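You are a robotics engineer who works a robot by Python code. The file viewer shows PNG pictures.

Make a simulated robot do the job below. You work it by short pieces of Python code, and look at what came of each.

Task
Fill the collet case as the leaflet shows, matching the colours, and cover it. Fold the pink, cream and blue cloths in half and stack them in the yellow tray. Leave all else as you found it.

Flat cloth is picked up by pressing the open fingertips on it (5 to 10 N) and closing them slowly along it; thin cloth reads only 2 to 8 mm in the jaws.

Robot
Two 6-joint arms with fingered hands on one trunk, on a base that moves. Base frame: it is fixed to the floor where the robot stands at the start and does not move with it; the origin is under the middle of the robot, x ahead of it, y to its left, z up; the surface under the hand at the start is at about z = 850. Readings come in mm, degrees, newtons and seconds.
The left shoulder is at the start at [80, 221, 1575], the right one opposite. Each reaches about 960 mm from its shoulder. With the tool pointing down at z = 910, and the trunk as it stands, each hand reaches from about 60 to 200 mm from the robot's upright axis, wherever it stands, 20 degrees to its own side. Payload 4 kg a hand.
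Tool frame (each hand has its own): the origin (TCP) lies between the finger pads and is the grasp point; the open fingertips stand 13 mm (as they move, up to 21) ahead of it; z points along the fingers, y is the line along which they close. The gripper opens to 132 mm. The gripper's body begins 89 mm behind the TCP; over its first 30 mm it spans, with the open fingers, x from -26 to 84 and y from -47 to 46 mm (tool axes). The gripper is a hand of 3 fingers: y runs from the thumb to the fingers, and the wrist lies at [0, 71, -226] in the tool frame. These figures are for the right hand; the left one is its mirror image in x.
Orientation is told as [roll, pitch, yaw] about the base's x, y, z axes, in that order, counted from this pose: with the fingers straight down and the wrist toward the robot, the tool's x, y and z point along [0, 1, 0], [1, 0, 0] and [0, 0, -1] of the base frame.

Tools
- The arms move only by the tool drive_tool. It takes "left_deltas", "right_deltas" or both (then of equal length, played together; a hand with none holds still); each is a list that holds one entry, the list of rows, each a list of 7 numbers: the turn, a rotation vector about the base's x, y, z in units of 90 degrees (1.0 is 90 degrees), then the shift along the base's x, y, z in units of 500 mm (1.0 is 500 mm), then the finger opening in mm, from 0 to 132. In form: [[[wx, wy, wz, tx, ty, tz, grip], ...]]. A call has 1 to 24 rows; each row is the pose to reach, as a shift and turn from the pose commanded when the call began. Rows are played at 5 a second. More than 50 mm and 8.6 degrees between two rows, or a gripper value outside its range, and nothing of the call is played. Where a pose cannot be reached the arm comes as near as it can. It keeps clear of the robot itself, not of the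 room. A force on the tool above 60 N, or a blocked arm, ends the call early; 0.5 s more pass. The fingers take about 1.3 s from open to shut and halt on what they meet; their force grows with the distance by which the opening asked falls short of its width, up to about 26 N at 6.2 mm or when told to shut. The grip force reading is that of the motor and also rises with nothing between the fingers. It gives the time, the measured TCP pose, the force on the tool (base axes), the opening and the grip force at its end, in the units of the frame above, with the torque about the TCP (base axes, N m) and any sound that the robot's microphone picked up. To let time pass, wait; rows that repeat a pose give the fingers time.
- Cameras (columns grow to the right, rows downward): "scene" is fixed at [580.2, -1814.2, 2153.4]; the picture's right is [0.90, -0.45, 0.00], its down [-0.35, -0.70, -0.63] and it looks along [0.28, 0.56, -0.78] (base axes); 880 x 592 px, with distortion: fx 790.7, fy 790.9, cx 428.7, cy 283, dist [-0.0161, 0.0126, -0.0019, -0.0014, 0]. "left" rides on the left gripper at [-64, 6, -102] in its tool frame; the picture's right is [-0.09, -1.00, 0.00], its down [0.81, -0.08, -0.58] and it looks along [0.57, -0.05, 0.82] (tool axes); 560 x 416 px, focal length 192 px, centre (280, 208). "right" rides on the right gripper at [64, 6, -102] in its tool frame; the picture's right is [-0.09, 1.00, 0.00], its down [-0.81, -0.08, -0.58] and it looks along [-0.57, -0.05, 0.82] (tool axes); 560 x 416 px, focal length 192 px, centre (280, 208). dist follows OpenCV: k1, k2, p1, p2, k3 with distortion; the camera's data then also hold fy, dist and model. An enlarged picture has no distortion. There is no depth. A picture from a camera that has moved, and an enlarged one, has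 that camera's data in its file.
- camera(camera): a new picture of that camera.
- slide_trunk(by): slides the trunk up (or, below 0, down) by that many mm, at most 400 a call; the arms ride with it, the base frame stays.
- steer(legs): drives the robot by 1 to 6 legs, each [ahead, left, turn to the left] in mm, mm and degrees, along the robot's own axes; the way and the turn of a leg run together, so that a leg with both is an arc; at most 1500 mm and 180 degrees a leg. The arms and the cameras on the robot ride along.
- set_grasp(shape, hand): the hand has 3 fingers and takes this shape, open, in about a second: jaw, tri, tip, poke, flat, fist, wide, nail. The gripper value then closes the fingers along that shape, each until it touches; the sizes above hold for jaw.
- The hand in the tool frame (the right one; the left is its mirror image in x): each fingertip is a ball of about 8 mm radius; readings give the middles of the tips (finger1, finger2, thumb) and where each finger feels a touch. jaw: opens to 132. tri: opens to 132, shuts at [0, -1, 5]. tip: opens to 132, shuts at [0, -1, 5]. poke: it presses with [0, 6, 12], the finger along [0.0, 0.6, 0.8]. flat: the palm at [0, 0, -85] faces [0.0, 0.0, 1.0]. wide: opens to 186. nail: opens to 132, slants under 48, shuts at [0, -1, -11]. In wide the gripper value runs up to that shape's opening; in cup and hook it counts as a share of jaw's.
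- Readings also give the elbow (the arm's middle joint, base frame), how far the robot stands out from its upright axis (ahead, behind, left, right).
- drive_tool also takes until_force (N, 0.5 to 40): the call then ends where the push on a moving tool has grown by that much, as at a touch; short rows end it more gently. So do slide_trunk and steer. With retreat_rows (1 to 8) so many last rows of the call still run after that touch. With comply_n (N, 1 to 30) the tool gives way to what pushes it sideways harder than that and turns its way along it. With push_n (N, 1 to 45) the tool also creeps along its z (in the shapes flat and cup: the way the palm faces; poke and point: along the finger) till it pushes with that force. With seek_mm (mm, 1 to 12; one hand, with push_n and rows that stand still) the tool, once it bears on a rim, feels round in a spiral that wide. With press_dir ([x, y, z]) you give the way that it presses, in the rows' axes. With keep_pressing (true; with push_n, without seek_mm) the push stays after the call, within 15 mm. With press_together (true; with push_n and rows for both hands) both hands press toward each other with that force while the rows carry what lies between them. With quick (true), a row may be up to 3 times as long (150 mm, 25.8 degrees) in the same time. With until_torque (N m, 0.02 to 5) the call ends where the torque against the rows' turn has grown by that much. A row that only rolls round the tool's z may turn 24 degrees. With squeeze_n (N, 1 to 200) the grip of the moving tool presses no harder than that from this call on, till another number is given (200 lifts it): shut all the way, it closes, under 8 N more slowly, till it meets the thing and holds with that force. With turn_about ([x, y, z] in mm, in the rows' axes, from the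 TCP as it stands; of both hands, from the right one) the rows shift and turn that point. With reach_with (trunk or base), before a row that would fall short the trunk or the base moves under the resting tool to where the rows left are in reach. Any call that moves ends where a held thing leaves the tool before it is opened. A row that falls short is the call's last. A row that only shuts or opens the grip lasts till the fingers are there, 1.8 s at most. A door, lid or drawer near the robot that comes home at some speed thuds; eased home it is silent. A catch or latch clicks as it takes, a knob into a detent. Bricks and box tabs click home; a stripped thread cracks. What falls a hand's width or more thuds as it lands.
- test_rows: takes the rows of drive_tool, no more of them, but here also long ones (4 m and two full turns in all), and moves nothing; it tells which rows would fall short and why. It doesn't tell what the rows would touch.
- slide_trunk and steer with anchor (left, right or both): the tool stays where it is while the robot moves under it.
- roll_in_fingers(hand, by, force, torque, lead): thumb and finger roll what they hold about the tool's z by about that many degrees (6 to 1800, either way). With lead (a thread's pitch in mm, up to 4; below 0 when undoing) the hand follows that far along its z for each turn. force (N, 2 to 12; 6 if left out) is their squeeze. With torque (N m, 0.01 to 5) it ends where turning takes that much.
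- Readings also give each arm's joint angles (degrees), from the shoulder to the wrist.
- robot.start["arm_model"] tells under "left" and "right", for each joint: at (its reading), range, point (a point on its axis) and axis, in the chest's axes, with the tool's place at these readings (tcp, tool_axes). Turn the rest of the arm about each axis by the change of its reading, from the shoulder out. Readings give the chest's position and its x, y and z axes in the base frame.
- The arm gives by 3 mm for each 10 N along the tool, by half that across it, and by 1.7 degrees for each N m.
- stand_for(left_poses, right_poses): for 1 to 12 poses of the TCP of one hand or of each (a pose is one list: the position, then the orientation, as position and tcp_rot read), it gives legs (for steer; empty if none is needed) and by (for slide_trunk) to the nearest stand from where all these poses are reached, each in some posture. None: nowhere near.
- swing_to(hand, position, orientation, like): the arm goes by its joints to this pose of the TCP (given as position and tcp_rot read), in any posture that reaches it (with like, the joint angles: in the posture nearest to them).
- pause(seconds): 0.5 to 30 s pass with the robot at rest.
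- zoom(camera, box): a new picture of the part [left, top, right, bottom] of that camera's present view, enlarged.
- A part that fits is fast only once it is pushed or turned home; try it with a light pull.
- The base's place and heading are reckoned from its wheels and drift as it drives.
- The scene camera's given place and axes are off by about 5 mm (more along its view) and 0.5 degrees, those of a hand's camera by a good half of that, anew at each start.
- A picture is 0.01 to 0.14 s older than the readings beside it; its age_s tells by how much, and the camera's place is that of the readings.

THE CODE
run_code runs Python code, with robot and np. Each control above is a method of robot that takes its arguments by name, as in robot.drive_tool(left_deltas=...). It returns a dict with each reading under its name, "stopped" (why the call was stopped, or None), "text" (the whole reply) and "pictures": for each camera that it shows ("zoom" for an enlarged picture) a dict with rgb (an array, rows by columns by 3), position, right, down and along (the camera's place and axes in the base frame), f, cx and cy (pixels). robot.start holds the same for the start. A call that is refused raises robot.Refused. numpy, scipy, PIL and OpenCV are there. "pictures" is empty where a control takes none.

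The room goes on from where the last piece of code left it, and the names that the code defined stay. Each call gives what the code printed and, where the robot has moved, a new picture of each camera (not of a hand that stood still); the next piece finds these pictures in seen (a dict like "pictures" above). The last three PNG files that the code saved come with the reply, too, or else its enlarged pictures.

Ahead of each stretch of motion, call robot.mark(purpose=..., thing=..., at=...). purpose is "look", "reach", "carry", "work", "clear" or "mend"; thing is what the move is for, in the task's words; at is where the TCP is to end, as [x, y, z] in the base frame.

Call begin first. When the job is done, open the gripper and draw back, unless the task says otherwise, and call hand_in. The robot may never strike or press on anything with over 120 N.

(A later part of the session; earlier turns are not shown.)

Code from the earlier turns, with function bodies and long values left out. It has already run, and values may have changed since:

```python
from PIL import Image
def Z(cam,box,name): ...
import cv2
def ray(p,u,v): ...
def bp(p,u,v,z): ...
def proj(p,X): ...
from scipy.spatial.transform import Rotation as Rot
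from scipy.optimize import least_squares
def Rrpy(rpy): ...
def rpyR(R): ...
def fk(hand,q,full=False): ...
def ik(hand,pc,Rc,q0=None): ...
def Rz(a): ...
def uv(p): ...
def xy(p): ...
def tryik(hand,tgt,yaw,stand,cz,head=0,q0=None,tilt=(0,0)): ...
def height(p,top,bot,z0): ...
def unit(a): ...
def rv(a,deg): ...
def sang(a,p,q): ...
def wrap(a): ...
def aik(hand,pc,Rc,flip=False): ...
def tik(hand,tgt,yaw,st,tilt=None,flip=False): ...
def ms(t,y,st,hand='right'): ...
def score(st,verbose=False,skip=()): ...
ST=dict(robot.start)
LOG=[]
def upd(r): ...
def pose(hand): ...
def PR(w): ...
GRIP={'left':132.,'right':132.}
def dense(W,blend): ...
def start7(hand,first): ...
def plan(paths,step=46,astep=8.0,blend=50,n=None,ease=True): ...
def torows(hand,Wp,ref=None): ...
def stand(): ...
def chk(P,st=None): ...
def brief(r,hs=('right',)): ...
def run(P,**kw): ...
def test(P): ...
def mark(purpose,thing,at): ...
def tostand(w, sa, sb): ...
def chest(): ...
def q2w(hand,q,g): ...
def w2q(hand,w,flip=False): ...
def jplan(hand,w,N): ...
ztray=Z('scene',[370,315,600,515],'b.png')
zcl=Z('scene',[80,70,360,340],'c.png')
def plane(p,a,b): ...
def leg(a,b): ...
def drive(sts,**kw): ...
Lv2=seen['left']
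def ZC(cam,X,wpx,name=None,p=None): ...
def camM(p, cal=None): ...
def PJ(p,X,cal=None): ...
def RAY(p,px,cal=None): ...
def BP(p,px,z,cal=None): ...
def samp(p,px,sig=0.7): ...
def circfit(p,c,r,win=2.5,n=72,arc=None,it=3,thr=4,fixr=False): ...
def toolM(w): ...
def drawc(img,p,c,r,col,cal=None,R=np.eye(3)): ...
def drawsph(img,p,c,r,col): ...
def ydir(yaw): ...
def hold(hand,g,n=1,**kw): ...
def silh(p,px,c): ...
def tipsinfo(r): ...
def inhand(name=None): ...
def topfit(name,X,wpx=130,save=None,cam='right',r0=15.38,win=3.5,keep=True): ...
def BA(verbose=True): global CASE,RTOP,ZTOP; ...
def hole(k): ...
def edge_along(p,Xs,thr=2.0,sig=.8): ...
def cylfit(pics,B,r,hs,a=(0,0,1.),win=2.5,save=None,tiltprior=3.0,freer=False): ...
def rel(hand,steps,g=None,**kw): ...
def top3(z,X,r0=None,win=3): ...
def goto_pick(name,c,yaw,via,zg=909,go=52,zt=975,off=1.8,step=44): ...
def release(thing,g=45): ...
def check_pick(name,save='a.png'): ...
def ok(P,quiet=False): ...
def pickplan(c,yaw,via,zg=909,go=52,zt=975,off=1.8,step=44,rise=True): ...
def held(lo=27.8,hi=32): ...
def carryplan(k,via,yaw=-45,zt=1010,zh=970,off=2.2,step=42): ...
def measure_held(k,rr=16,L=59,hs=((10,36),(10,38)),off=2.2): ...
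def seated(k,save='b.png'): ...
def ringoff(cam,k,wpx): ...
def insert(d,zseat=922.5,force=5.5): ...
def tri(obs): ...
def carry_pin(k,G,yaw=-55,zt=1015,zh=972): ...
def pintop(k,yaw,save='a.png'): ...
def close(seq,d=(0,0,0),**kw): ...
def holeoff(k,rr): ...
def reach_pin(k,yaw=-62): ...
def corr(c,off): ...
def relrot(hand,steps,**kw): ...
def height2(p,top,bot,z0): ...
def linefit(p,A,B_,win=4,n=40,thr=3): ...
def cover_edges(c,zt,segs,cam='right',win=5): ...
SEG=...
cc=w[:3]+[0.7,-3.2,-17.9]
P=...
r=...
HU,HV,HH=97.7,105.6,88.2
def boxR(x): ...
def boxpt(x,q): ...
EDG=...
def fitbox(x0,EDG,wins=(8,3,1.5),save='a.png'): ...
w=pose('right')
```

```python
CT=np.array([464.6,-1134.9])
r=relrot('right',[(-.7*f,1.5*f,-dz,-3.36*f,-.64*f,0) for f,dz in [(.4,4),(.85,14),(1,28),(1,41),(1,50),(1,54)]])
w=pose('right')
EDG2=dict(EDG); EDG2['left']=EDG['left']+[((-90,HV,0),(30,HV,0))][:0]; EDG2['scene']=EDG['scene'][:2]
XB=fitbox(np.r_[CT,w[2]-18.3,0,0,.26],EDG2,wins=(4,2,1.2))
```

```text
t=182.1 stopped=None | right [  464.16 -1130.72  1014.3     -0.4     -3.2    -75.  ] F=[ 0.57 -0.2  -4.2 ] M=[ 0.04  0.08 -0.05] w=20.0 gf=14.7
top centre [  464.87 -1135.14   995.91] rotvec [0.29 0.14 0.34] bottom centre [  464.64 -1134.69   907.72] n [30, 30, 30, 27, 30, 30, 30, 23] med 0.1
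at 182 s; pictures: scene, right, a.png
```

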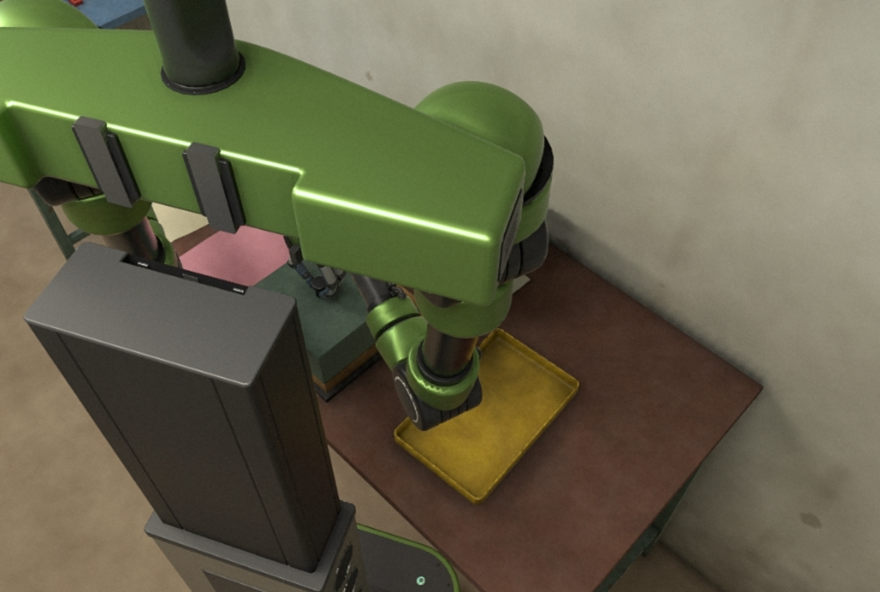

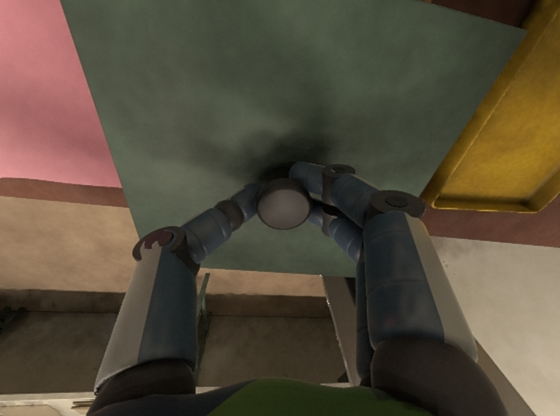

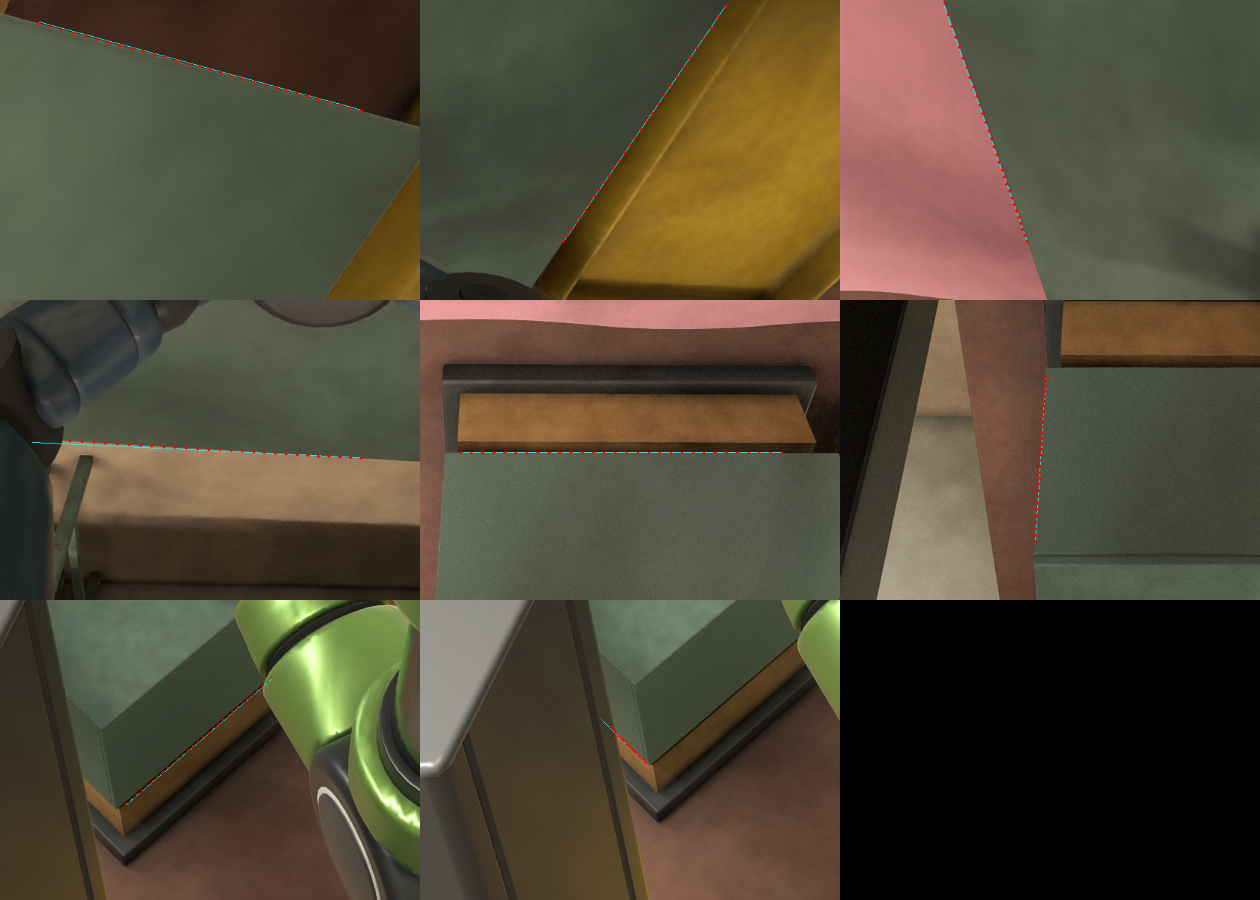

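```python
r=rel('right',[(0,0,-z) for z in (5,10,16,22,28,34,39,42,45,48)],until_force=8); tipsinfo(r)
w=pose('right'); XB=fitbox(np.r_[CT,w[2]-18.3,0,0,.26],EDG2,wins=(3,2,1.2))
```

```text
t=185.1 stopped=stopped in row 10 (right hand): the force on the tool changed by as much as was asked; the commanded pose now lies on the row's line, as far along as the tool got | right [  464.32 -1130.56   970.7     -0.4     -3.2    -75.1 ] F=[-0.82  0.07 -2.4 ] M=[0.02 0.   0.  ] w=20.2 gf=15.1
['right_fingertips: [[11.9, 16.2, 4.5], [-12.6, 17.5, 3.6], [-0.3, -15.8, 2.1]]', 'right_touch: [[7.4, 12.5, 2.8], [-7.0, 12.4, 4.0], [-1.3, -9.0, 2.1]]']
top centre [  464.95 -1134.98   952.6 ] rotvec [ 0.7  -0.18  0.5 ] bottom centre [  465.22 -1133.89   864.41] n [30, 30, 29, 27, 30, 30, 10, 22] med 0.11
at 185 s; pictures: scene, right, a.png
```

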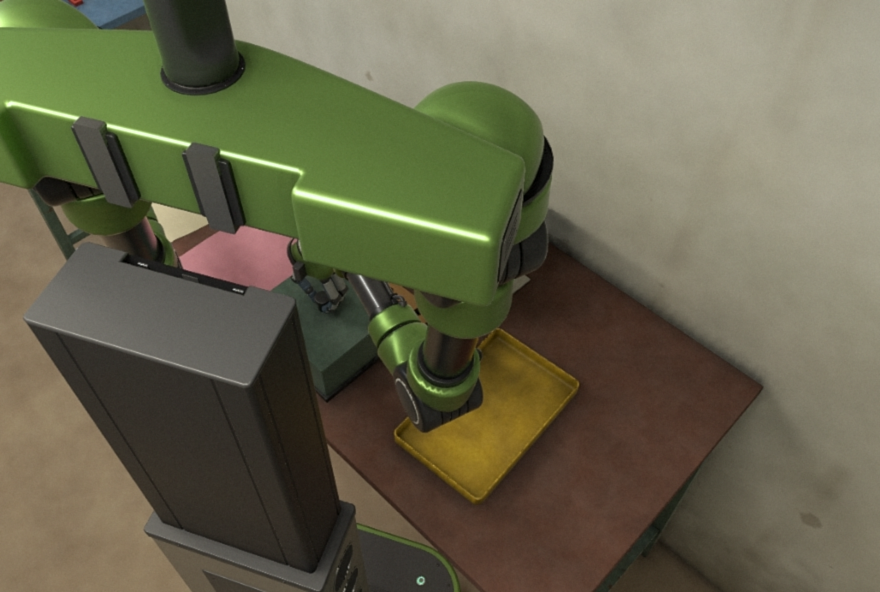

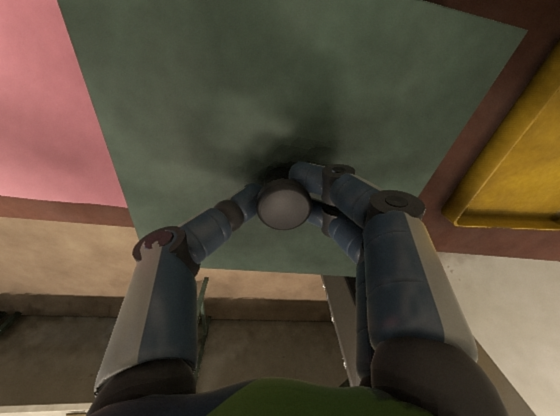

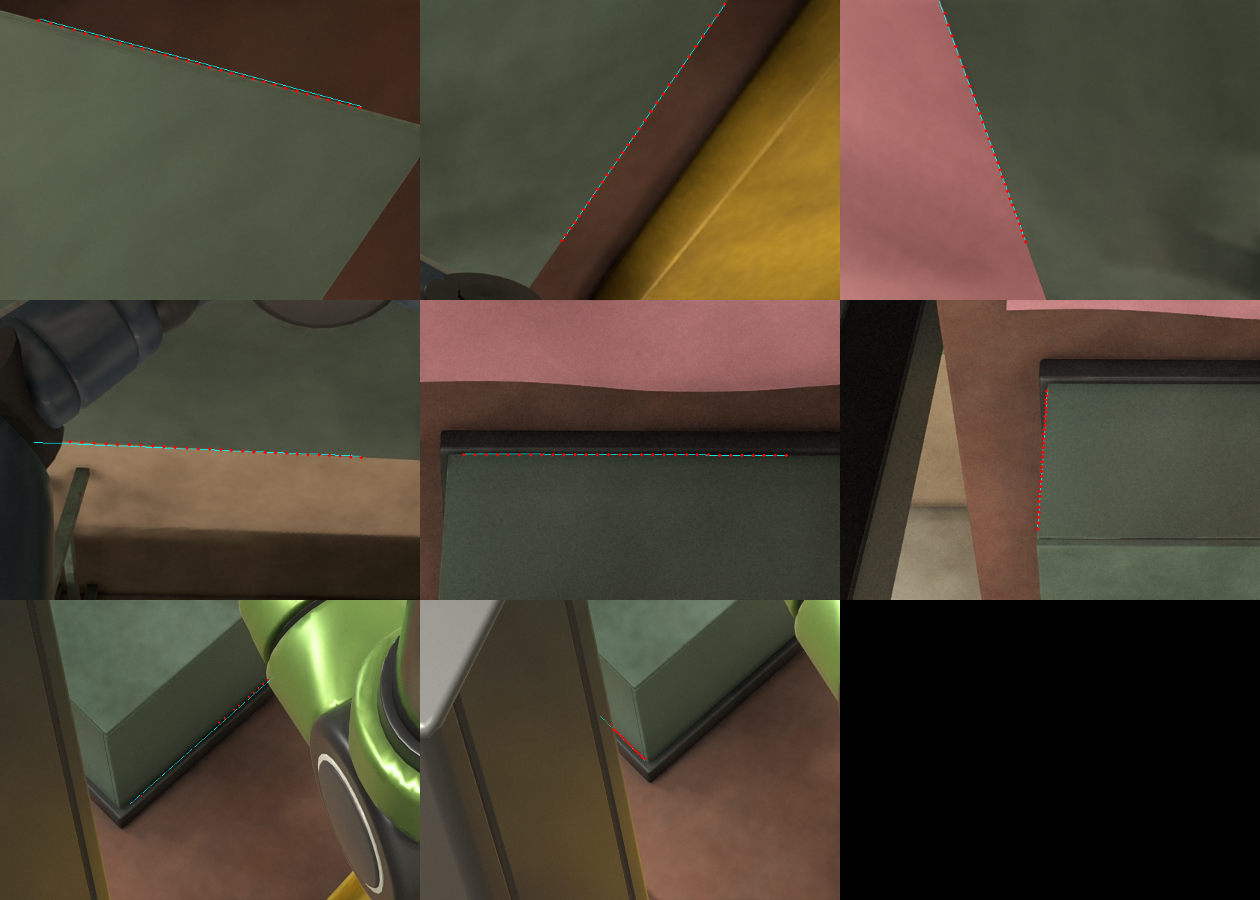

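```python
print('cloth corners (scene)')
CL={'blue':[(556,35),(692,130),(515,238),(383,132)],'cream':[(379,162),(504,277),(294,398),(176,270)],'pink':[(526,291),(685,414),(481,563),(325,423)]}
CC={}
for k,q in CL.items():
    X=BP(zcl,q,852); CC[k]=X; print(k,X[:,:2].round(1).tolist(),X.mean(0),np.linalg.norm(X-np.roll(X,1,0),axis=1))
Lp=dict(robot.camera(camera='left')['pictures']['left']); Lp['cam']='left'
Image.fromarray(Lp['rgb']).resize((1120,832)).save('a.png')
Lv2['cam']='left'
print('pink by left cam',BP(Lv2,[(431,110),(245,111),(260,242)],852))
for z in (872,878,884): print(z,BP(ztray,[(474,40),(715,201),(424,541),(174,343)],z)[:,:2].round(1).tolist())
print(height2(ztray,(420,540),(419,557),850))
zt2=ZC('right',(600,-1470,860),260,'b.png')
```

```text
cloth corners (scene)
blue [[887.8, -416.8], [888.6, -666.7], [636.4, -664.7], [636.6, -416.8]] [ 762.34 -541.27  852.  ] [251.17 249.92 252.25 247.92]
cream [[603.7, -456.6], [591.7, -704.1], [339.9, -691.5], [351.7, -446.5]] [ 471.73 -574.66  852.  ] [252.16 247.76 252.15 245.28]
pink [[595.4, -737.3], [601.6, -985.9], [349.4, -988.9], [343.3, -741.4]] [ 472.41 -863.39  852.  ] [252.15 248.69 252.24 247.53]
pink by left cam [[ 595.65 -737.03  852.  ]
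 [ 341.14 -740.08  852.  ]
 [ 348.58 -990.19  852.  ]]
872 [[705.2, -1366.0], [719.3, -1561.3], [417.0, -1583.5], [403.3, -1387.1]]
878 [[701.7, -1368.6], [715.8, -1562.9], [414.9, -1585.1], [401.2, -1389.5]]
884 [[698.2, -1371.2], [712.2, -1564.5], [412.8, -1586.6], [399.1, -1392.0]]
(array([  415.09, -1582.01,   874.14]), array([  415.42, -1582.47,   850.  ]))
at 185 s; pictures: a.png, b.png
```

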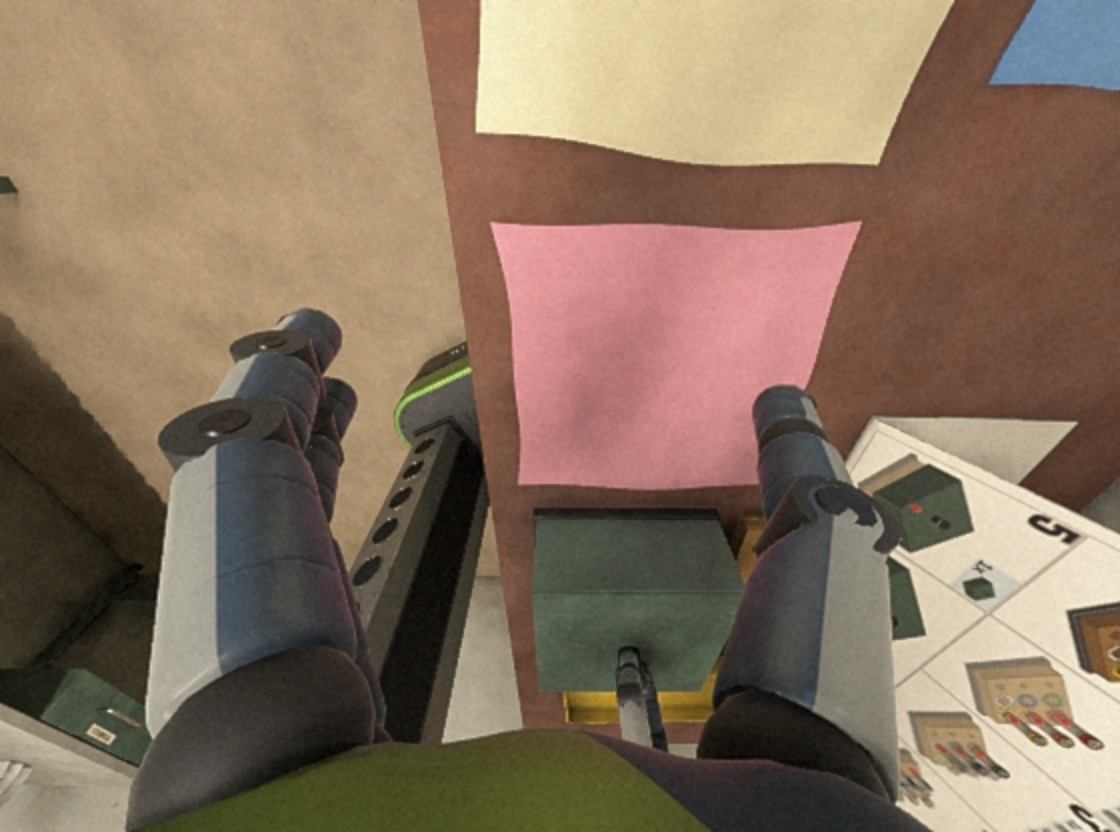

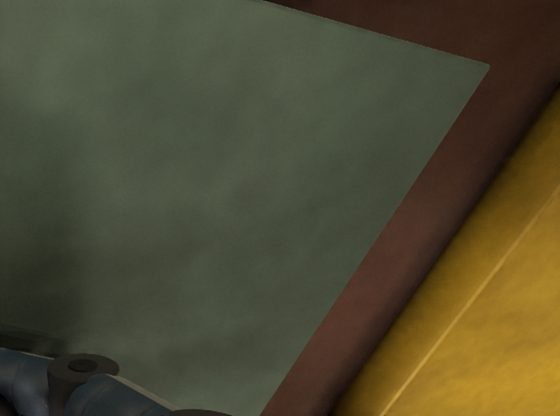

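```python
def pair(C,phi,z,s=97,dv=0,g=50,far='left'):
    t=ydir(phi); n=ydir(phi+90); c=np.array([C[0],C[1],z])+n*dv; sg=1 if far=='left' else -1
    return {'left':np.r_[c+sg*s*t,0,0,phi+90,g],'right':np.r_[c-sg*s*t,0,0,phi-90,g]}
def pm(pr,st):
    m=1e9
    for h,w in pr.items():
        q,mg,r=tik(h,w[:3],w[5],st); m=min(m,mg,r/1.5,q[1]+24)
    return m
CLO={'pink':((472.4,-863.4),1.2),'cream':((471.7,-574.7),-2.9),'blue':((762.3,-541.3),-0.2)}; TRAY=((560,-1475.5),4.15)
for cz in (1575,1530,1490,1450):
    print('cz',cz)
    for k,(C,phi) in list(CLO.items())+[('tray',TRAY)]:
        res=[]
        for uB in range(-100,241,20):
            for vB in np.arange(C[1]-300,C[1]+101,50):
                if uB>30 and (vB>-730 or vB<-1480): continue
                st=(uB,vB,0,cz); res.append((round(min(pm(pair(C,phi,z),st) for z in (864,1000 if k in('blue',) else 1125)),1),uB,round(vB-C[1])))
        res.sort(reverse=True); print('  ',k,[(float(a),b,c) for a,b,c in res[:4]])
```

```text
cz 1575
   pink [(15.4, 20, 0), (13.7, 0, -50), (13.5, 40, 0), (12.9, 20, -50)]
   cream [(15.2, 20, 0), (12.0, 0, -50), (11.2, 20, -50), (8.6, -20, -100)]
   blue [(-4.4, 240, -200), (-7.7, 240, -250), (-14.4, 220, -200), (-16.8, 240, -300)]
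   tray [(13.9, 120, 0), (13.1, 100, 0), (12.0, 140, 0), (9.9, 80, 0)]
cz 1530
   pink [(10.8, -40, -50), (9.7, -20, -50), (9.2, 40, 0), (9.1, 60, 0)]
   cream [(10.6, 0, 0), (10.3, -20, 0), (10.1, 20, 0), (9.3, -40, -50)]
   blue [(14.7, 240, -200), (11.6, 240, -250), (4.7, 220, -200), (2.2, 240, -300)]
   tray [(9.0, 20, -100), (7.8, 140, 0), (7.7, 160, 0), (7.1, 120, 0)]
cz 1490
   pink [(6.7, -80, -50), (6.3, -60, -50), (6.2, -80, -100), (6.1, -40, -50)]
   cream [(8.1, -80, -50), (6.6, -60, -50), (5.2, -40, -50), (4.7, -60, 0)]
   blue [(11.6, 220, -200), (10.0, 240, -200), (9.8, 200, -200), (8.9, 220, -250)]
   tray [(7.9, 0, -100), (6.3, 20, -100), (5.2, 0, -50), (4.8, 20, -50)]
cz 1450
   pink [(4.3, -100, -100), (2.5, -80, -100), (2.4, -100, -50), (1.8, -80, -50)]
   cream [(4.4, -100, -50), (3.8, -80, -50), (2.9, -60, -50), (2.7, -100, -100)]
   blue [(11.1, 180, -200), (9.0, 200, -200), (8.7, 180, -250), (7.1, 220, -200)]
   tray [(5.9, -40, -100), (5.2, -20, -100), (5.1, -40, -150), (4.2, 0, -100)]
at 185 s; pictures: none, as the robot has not moved
```

```python
release('cover',46)
SP=(20,-863.4-9.5,1.2,1575)
pr=pair(*CLO['pink'],1050,g=50)
tg={h:tostand(pr[h],SP,stand()) for h in pr}; print(tg)
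w=pose('right'); wl_=pose('left'); wl_[5]%=360
P=plan({'right':[[w[0],w[1],1030,0,0,-75,46],tg['right']],'left':[[540,-900,1060,0,0,150,90],tg['left']]},step=42,blend=40); chk(P); good=ok(P); print(good,P['right'][:6])
XB=fitbox(np.r_[CT,952.4,0,0,.3],EDG2,wins=(3,2,1.2))
```

```text
t=186.5 stopped=None | right [  463.97 -1130.65   970.4     -0.4     -3.2    -75.1 ] F=[0.13 0.38 0.1 ] M=[-0.05  0.01  0.01] w=46.8 gf=0.0
{'left': array([  686.48, -1168.01,  1050.  ,     0.  ,     0.  ,   116.6 ,    50.  ]), 'right': array([  513.01, -1254.88,  1050.  ,     0.  ,     0.  ,   -63.4 ,    50.  ])}
right 14 rows; min joint margin 25.8, min reach margin 174.9 end q [-28.42  -9.34   0.   118.39  34.6  -87.84 123.81]
left 14 rows; min joint margin 20.0, min reach margin 143.7 end q [-17.92  17.9    0.    85.81  37.69 -89.55 112.54]
True [[  463.97 -1130.65   978.33    -0.35    -2.77   -75.09    46.  ]
 [  463.97 -1130.65   992.75    -0.25    -2.     -75.06    46.  ]
 [  464.2  -1131.22  1007.14    -0.15    -1.23   -74.99    46.02]
 [  466.3  -1136.55  1020.21    -0.07    -0.58   -74.47    46.19]
 [  470.38 -1146.88  1029.24    -0.02    -0.18   -73.49    46.52]
 [  475.33 -1159.43  1034.22    -0.      -0.02   -72.31    46.93]]
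top centre [  465.07 -1134.98   952.57] rotvec [ 0.7  -0.18  0.52] bottom centre [  465.34 -1133.91   864.38] n [28, 30, 29, 30, 30, 30, 11, 23] med 0.11
at 187 s; pictures: scene, right, a.png
```

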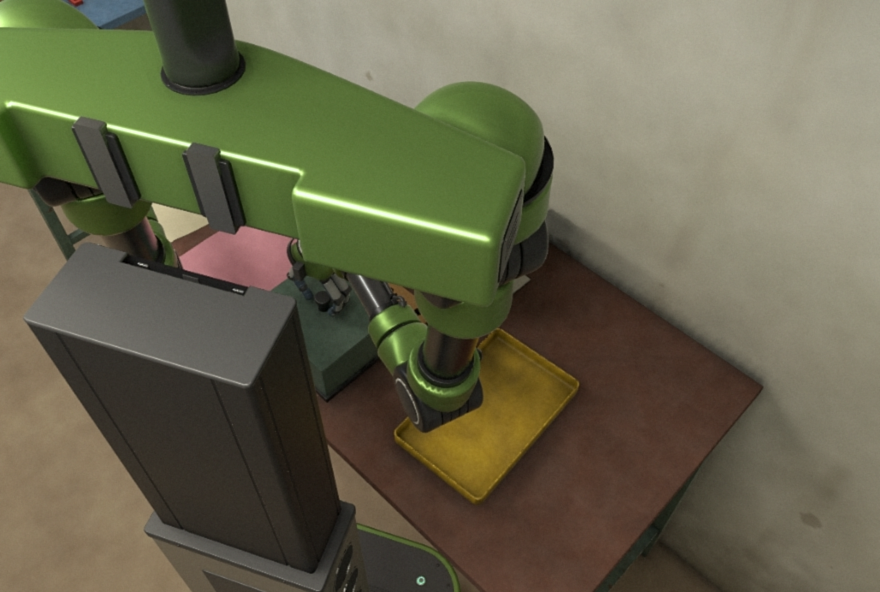

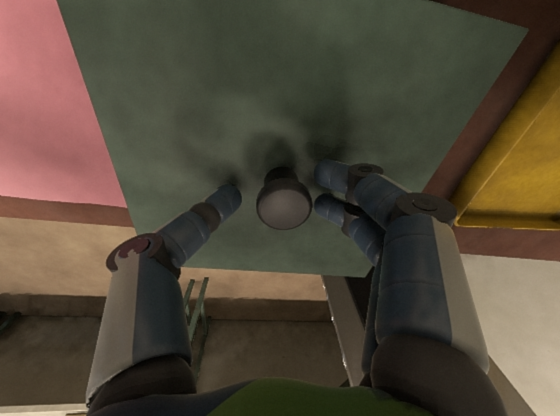

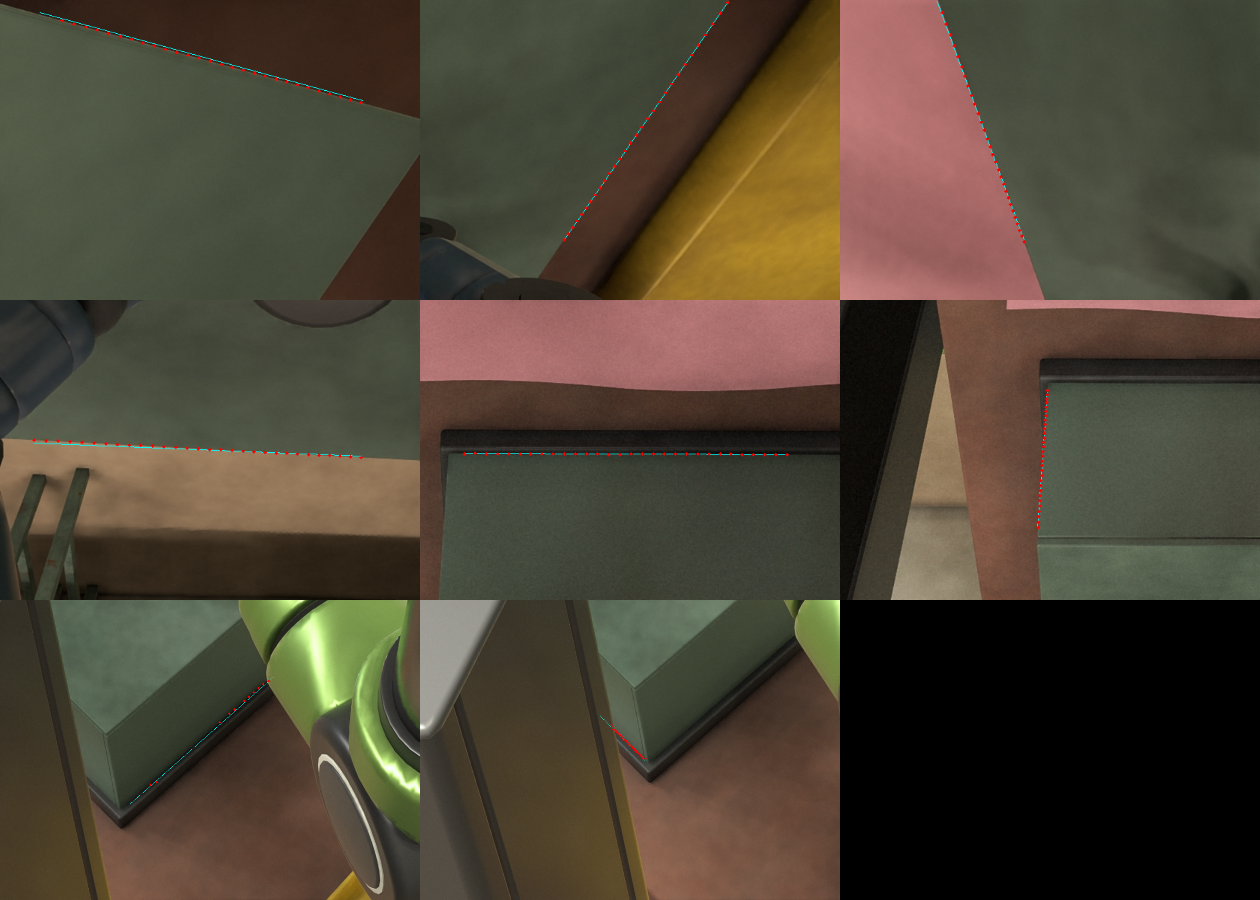

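```python
mark('reach','pink cloth',pr['right'])
r=run(P,squeeze_n=200)
if not r['stopped'] and 'out of reach' not in r['text']:
    r=drive([SP])
```

```text
t=190.3 stopped=None | right [  513.43 -1255.77  1050.1      0.2      0.1    -63.4 ] F=[-0.31  0.64 -0.3 ] M=[-0.11 -0.04  0.02] w=49.8 gf=0.1 | left [  686.74 -1168.97  1050.4      0.       0.2    116.5 ] F=[1.22 1.7  0.5 ] M=[-0.29  0.27  0.02] w=48.7 gf=0.0
legs [[-40.35 572.08 -25.4 ]] stand [   9.88 -855.      0.2  1574.7 ]
t=193.9 stopped=None | right [ 370.96 -858.97 1050.      0.2     0.    -89.6 ] F=[ 0.54  0.66 -1.  ] M=[-0.08  0.09  0.01] w=49.8 gf=0.0 | left [ 565.07 -858.86 1050.7     0.      0.1    90.3 ] F=[1.91 1.25 0.7 ] M=[-0.16  0.38  0.02] w=48.7 gf=0.2
at 194 s; pictures: scene, right, left
```

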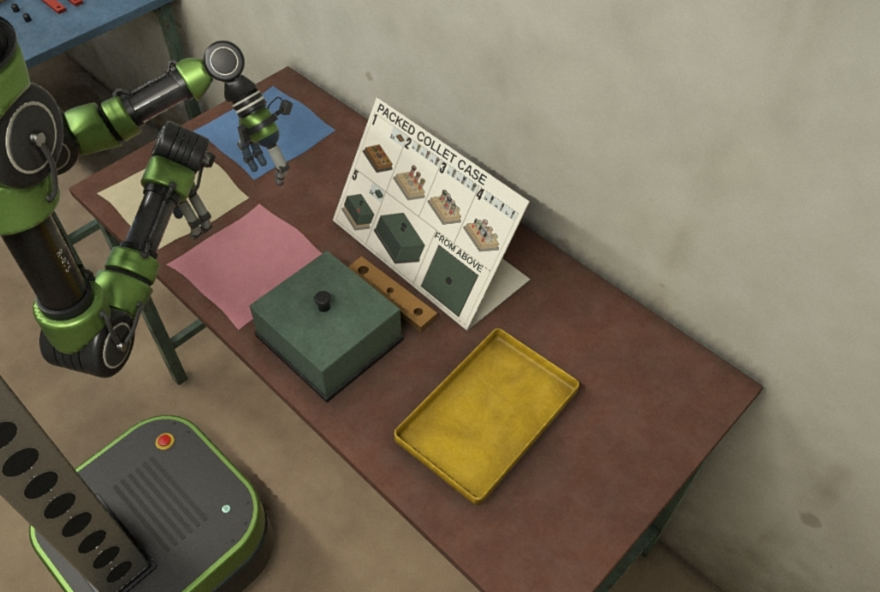

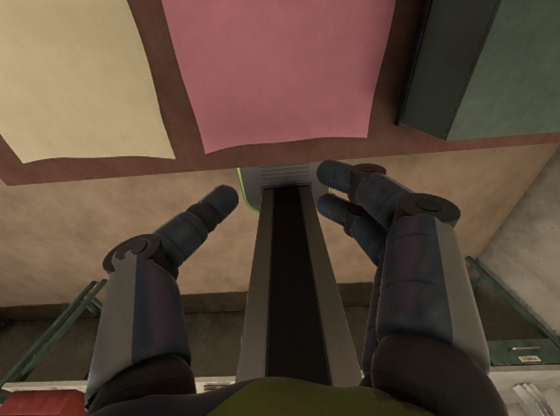

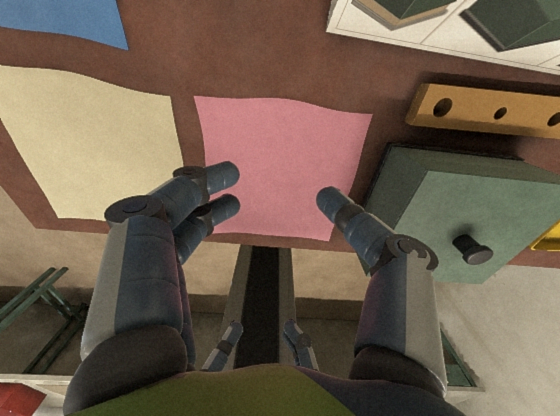

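```python
def cam(c):
    p=dict(upd(robot.camera(camera=c))['pictures'][c]); p['cam']=c
    if c!='scene': p['tcp']=pose(c)
    return p
def topview(p,C,z,half=(170,170),res=2.0):
    us=C[0]+half[0]-np.arange(int(2*half[0]*res))/res; vs=C[1]+half[1]-np.arange(int(2*half[1]*res))/res
    U,V=np.meshgrid(us,vs,indexing='ij'); X=np.c_[U.ravel(),V.ravel(),np.full(U.size,z)]
    px=PJ(p,X).astype(np.float32).reshape(*U.shape,2)
    return cv2.remap(p['rgb'],px[...,0],px[...,1],cv2.INTER_CUBIC),us,vs
def corner(c,X,z=851.5,R=22,p=None,save=None):
    # sharp corner of a cloth near X: farthest cloth pixel along the outward diagonal
    X=np.array([X[0],X[1],z]); return ZC(c,X,94 if c!='scene' else 146,p=p)
pr_=cam('right'); pl_=cam('left')
print('right cam',BP(pr_,[(204,153),(367,137)],851.5)); print('left cam',BP(pl_,[(194,96),(373,114),(332,241)],851.5))
zl_=ZC('left',(472,-863,851),300,p=pl_); zr_=ZC('right',(400,-863,851),280,p=pr_)
ims=[topview(q,(472,-863),851.5)[0] for q in (zl_,zr_)]
for im in ims:
    for k in range(0,680,100): cv2.line(im,(k+40,0),(k+40,680),(255,255,255),1); cv2.line(im,(0,k+40),(680,k+40),(255,255,255),1)
Image.fromarray(np.hstack(ims)).save('a.png')
```

```text
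right cam [[ 341.4  -737.46  851.5 ]
 [ 343.95 -990.02  851.5 ]]
left cam [[ 593.98 -740.65  851.5 ]
 [ 598.06 -992.43  851.5 ]
 [ 344.97 -999.37  851.5 ]]
at 194 s; pictures: a.png
```

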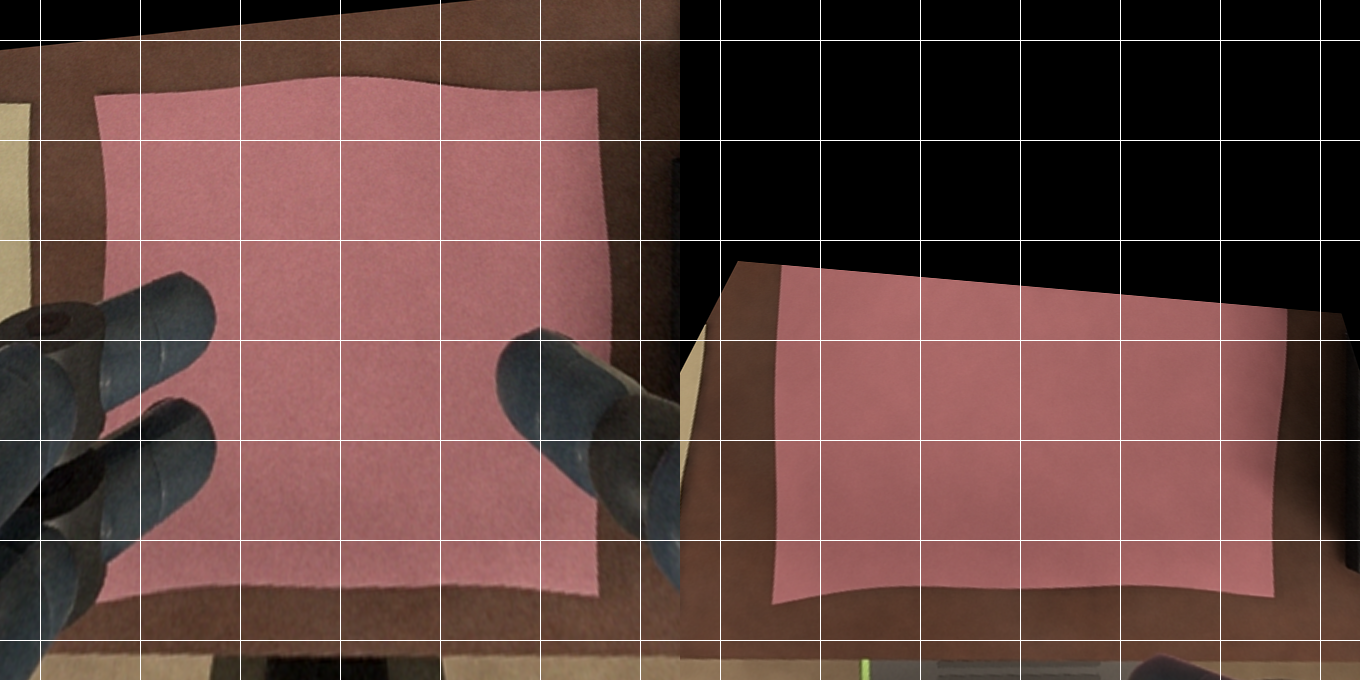

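```python
def both(steps,**kw):
    # steps: list of (du,dv,dz,grip) for both hands, or dict per hand
    S=steps if isinstance(steps,dict) else {'left':steps,'right':steps}
    a={h+'_deltas':[[[0,0,0,*[float(x) for x in xy(s[:3])/500],float(s[3])] for s in S[h]]] for h in S}
    r=upd(robot.drive_tool(**a,**kw)); 
    for h in S: GRIP[h]=float(S[h][-1][3])
    brief(r,('right','left')); LOG.append(r['text'])
    for h in ('right','left'): print(h,ST[h+'_fingertips'],r.get(h+'_touch'),r.get(h+'_mean force'))
    ex=[l for l in r['text'].split('\n') if not l.startswith(('left_','right_','clock','chest','stands','robot x','trunk','left joints','right joints'))]
    if ex: print(ex)
    return r
pr={'right':np.array([378,-866,869,0,0,-90,52.]),'left':np.array([574,-867,869,0,0,90,52.])}
P=plan({h:[pr[h]+[0,0,14,0,0,0,0]] for h in pr},step=42)
for h in P: P[h]=np.vstack([P[h],pr[h]+[0,0,5,0,0,0,0],pr[h]])
chk(P)
if ok(P):
    mark('reach','pink cloth',pr['right']); r=run(P)
    r=both([(0,0,0,52)]*5,push_n=7)
    s=ZC('scene',(472,-866,870),220,'a.png')
```

```text
right 8 rows; min joint margin 29.1, min reach margin 144.3 end q [-25.48  -7.37   0.    85.99  39.88 -65.02 102.74]
left 8 rows; min joint margin 28.7, min reach margin 18.9 end q [-18.9   28.3    0.    38.45  44.28 -60.68  88.32]
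t=196.0 stopped=None | right [ 377.64 -864.13  869.1    -0.1    -0.2   -90.  ] F=[0.26 0.76 0.2 ] M=[-0.13  0.06  0.03] w=51.9 gf=0.1 | left [ 573.8  -865.14  868.9     0.      0.1    90.3 ] F=[1.37 0.9  1.5 ] M=[-0.09  0.29  0.04] w=50.3 gf=0.0
t=197.5 stopped=None | right [ 378.28 -863.82  865.      0.     -0.3   -90.1 ] F=[-0.86 -0.66  7.5 ] M=[-0.11  0.04  0.  ] w=51.2 gf=0.0 | left [ 573.7  -865.43  865.3    -0.1     0.1    89.8 ] F=[1.95 1.97 6.9 ] M=[-0.05  0.41  0.02] w=50.7 gf=0.1
right [[12.4, 33.7, 5.5], [-12.2, 33.7, 4.6], [0.2, -34.5, 3.7]] None [-0.42, -0.41, 4.53]
left [[-11.2, 33.9, 4.9], [12.2, 34.2, 5.4], [-0.1, -33.7, 3.3]] None [1.55, 1.8, 2.54]
at 197 s; pictures: scene, right, left, a.png
```

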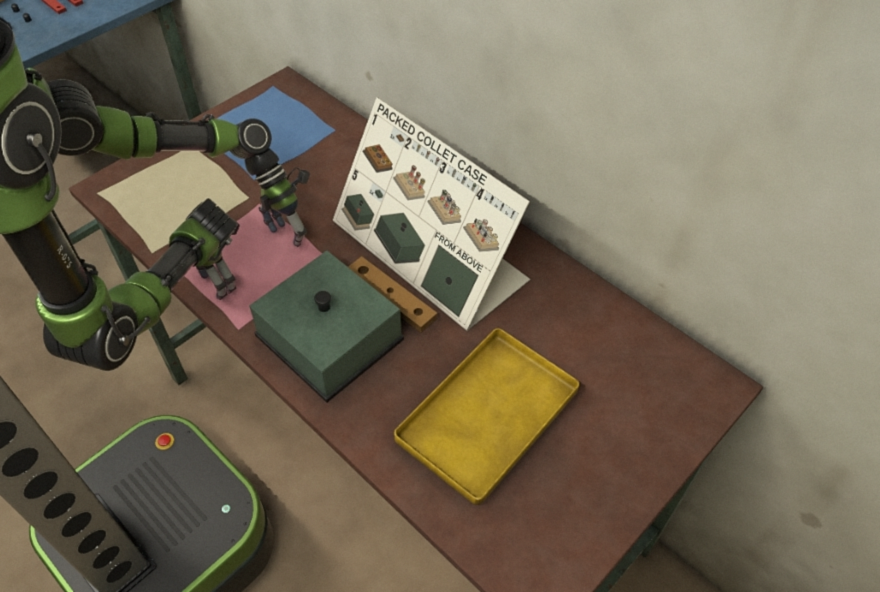

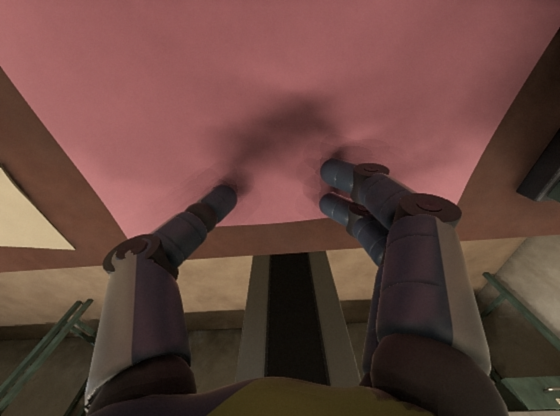

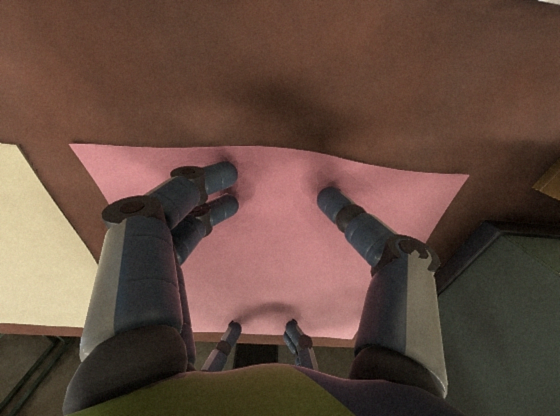

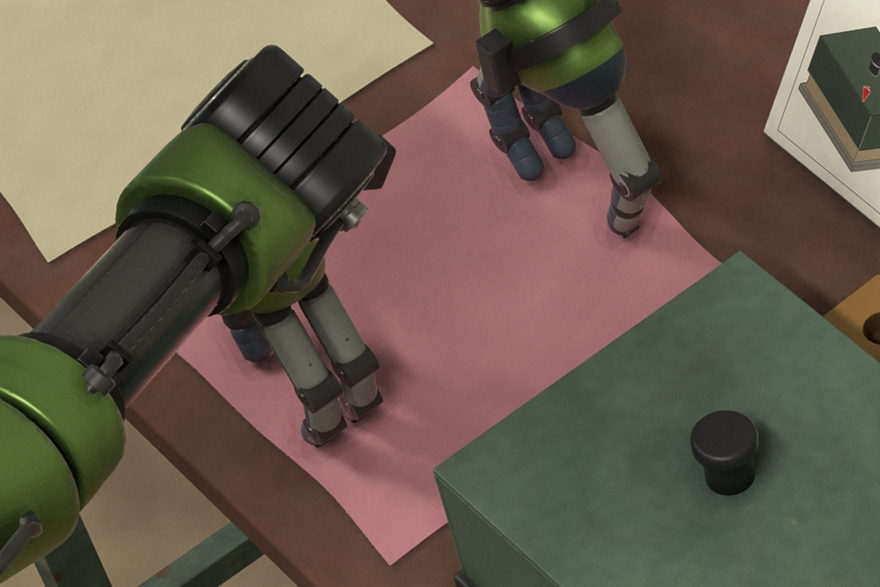

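```python
mark('work','pink cloth',pose('right'))
r=both([(0,0,0,g) for g in (47,42,37,32,27,22,17,12,8,4,0,0,0)],push_n=7)
s=ZC('scene',(472,-866,870),220,'a.png')
```

```text
t=198.6 stopped=stopped in row 2 (left hand): the held thing left the tool; the commanded pose is now the measured one | right [ 378.44 -863.66  865.1    -0.2    -0.3   -90.1 ] F=[-0.89  2.63  2.3 ] M=[-0.12 -0.02 -0.01] w=39.9 gf=0.0 | left [ 574.02 -865.43  865.1    -0.1     0.     89.8 ] F=[ 1.42 -0.49  5.1 ] M=[-0.08  0.33  0.02] w=39.6 gf=0.0
right [[12.3, 28.8, 5.1], [-12.3, 25.4, 5.0], [0.6, -29.2, 4.8]] None [0.74, -3.21, 4.86]
left [[-12.5, 27.5, 4.5], [12.1, 28.0, 5.1], [0.1, -27.2, 4.1]] None [0.7, 3.26, 3.65]
['stopped in row 2 (left hand): the held thing left the tool; the commanded pose is now the measured one']
at 199 s; pictures: scene, right, left, a.png
```

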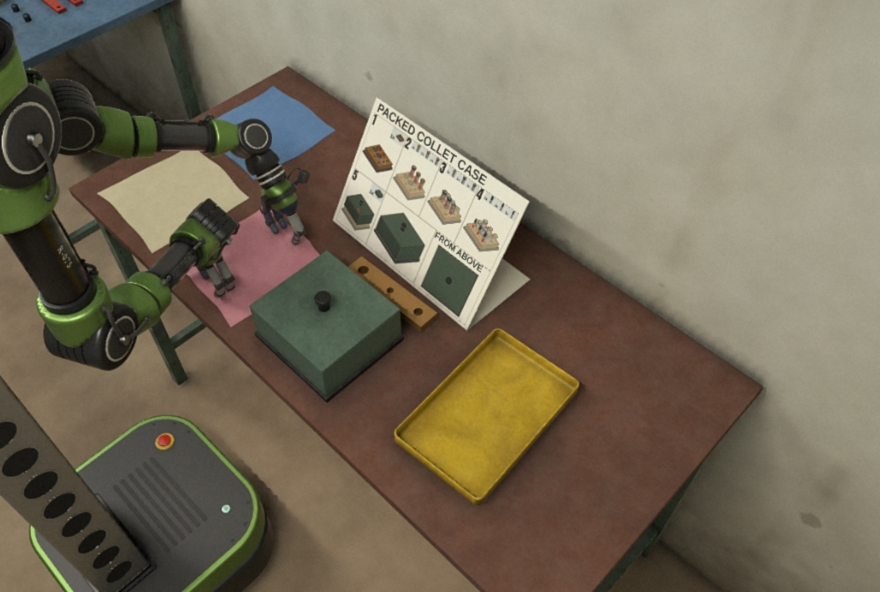

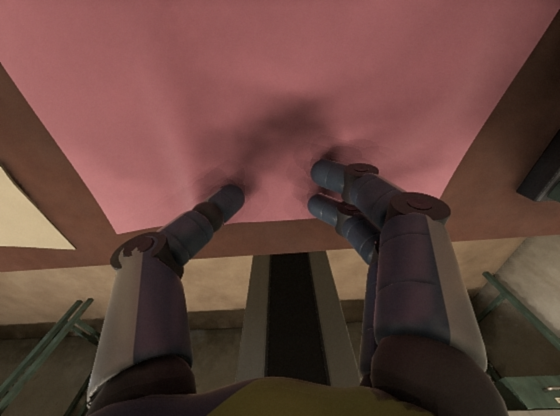

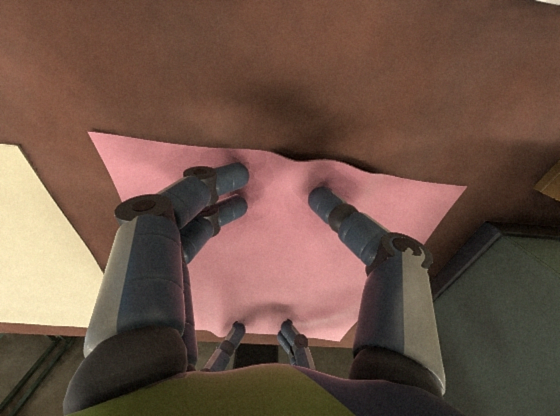

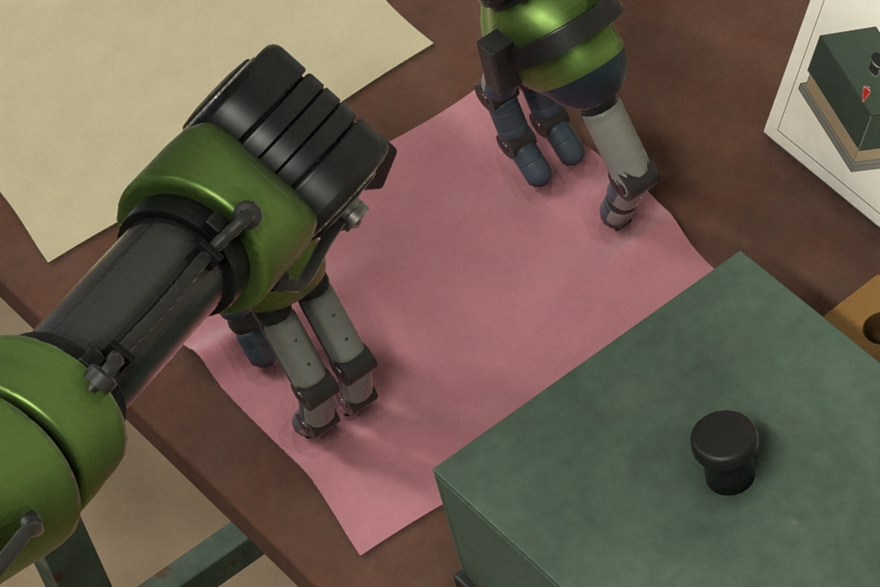

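```python
pl_=cam('left'); pr_=cam('right')
print('far corners',BP(pl_,[(89,131),(467,186)],851.5),'near right (left cam)',BP(pl_,(338,342),851.5))
print('near corners',BP(pr_,[(116,233)],851.5))
print('scene',BP(s,[(360,555),(186,346)],851.5))
a_=ZC('left',pose('left')[:3],240,'a.png',p=pl_); b_=ZC('right',pose('right')[:3],240,'b.png',p=pr_)
```

```text
far corners [[ 602.21 -753.45  851.5 ]
 [ 589.65 -996.29  851.5 ]] near right (left cam) [[ 331.09 -976.4   851.5 ]]
near corners [[ 349.45 -731.72  851.5 ]]
scene [[ 341.33 -972.71  851.5 ]
 [ 358.2  -793.56  851.5 ]]
at 199 s; pictures: a.png, b.png
```

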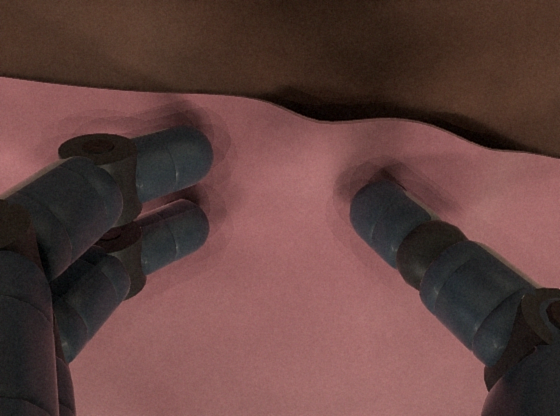

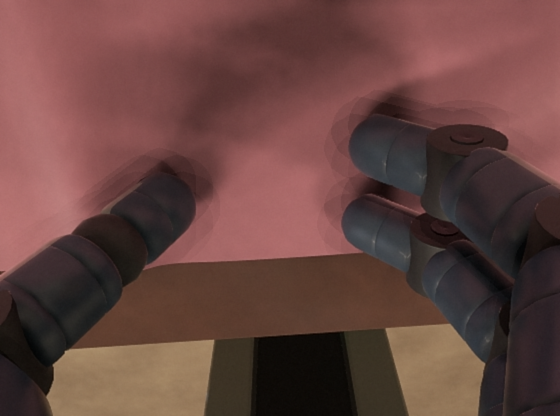

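```python
def both7(S,**kw):
    a={h+'_deltas':[[[*[float(x) for x in xy(s[3:6])/90],*[float(x) for x in xy(s[:3])/500],float(s[6])] for s in S[h]]] for h in S}
    r=upd(robot.drive_tool(**a,**kw))
    for h in S: GRIP[h]=float(S[h][-1][6])
    brief(r,('right','left')); LOG.append(r['text'])
    for h in ('right','left'): print(h,ST[h+'_fingertips'],r.get(h+'_touch'),r.get(h+'_mean force'))
    ex=[l for l in r['text'].split('\n') if not l.startswith(('left_','right_','clock','chest','stands','robot x','trunk','left joints','right joints'))]
    if ex: print(ex)
    return r
seq=[(.5,42),(1,42),(1,42),(1,42),(1,42),(1,38.5),(1,35),(1,31.5),(1,28)]
r=both7({'right':[(0,0,0,-1.5*f,0,0,g) for f,g in seq],'left':[(0,0,0,1.5*f,0,0,g) for f,g in seq]},push_n=8)
s=ZC('scene',(472,-866,870),220,'a.png')
```

```text
t=216.2 stopped=None | right [ 377.41 -864.79  862.2    -0.3    -1.9   -90.1 ] F=[-0.34  0.86  0.1 ] M=[-0.11 -0.07  0.01] w=15.3 gf=4.1 | left [ 574.46 -865.37  865.     -0.2    -1.5    89.9 ] F=[ 0.11  1.86 11.5 ] M=[-0.34  0.36  0.05] w=28.0 gf=6.1
right [[11.9, 8.0, 3.0], [-11.9, 7.4, 1.9], [0.3, -10.3, 0.5]] None [-1.23, 2.05, 7.57]
left [[-12.1, 22.7, 4.9], [11.7, 23.2, 5.0], [-0.2, -21.4, 3.9]] [None, None, [1.6, -23.2, 14.3]] [0.58, 0.84, 8.06]
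at 216 s; pictures: scene, right, left, a.png
```

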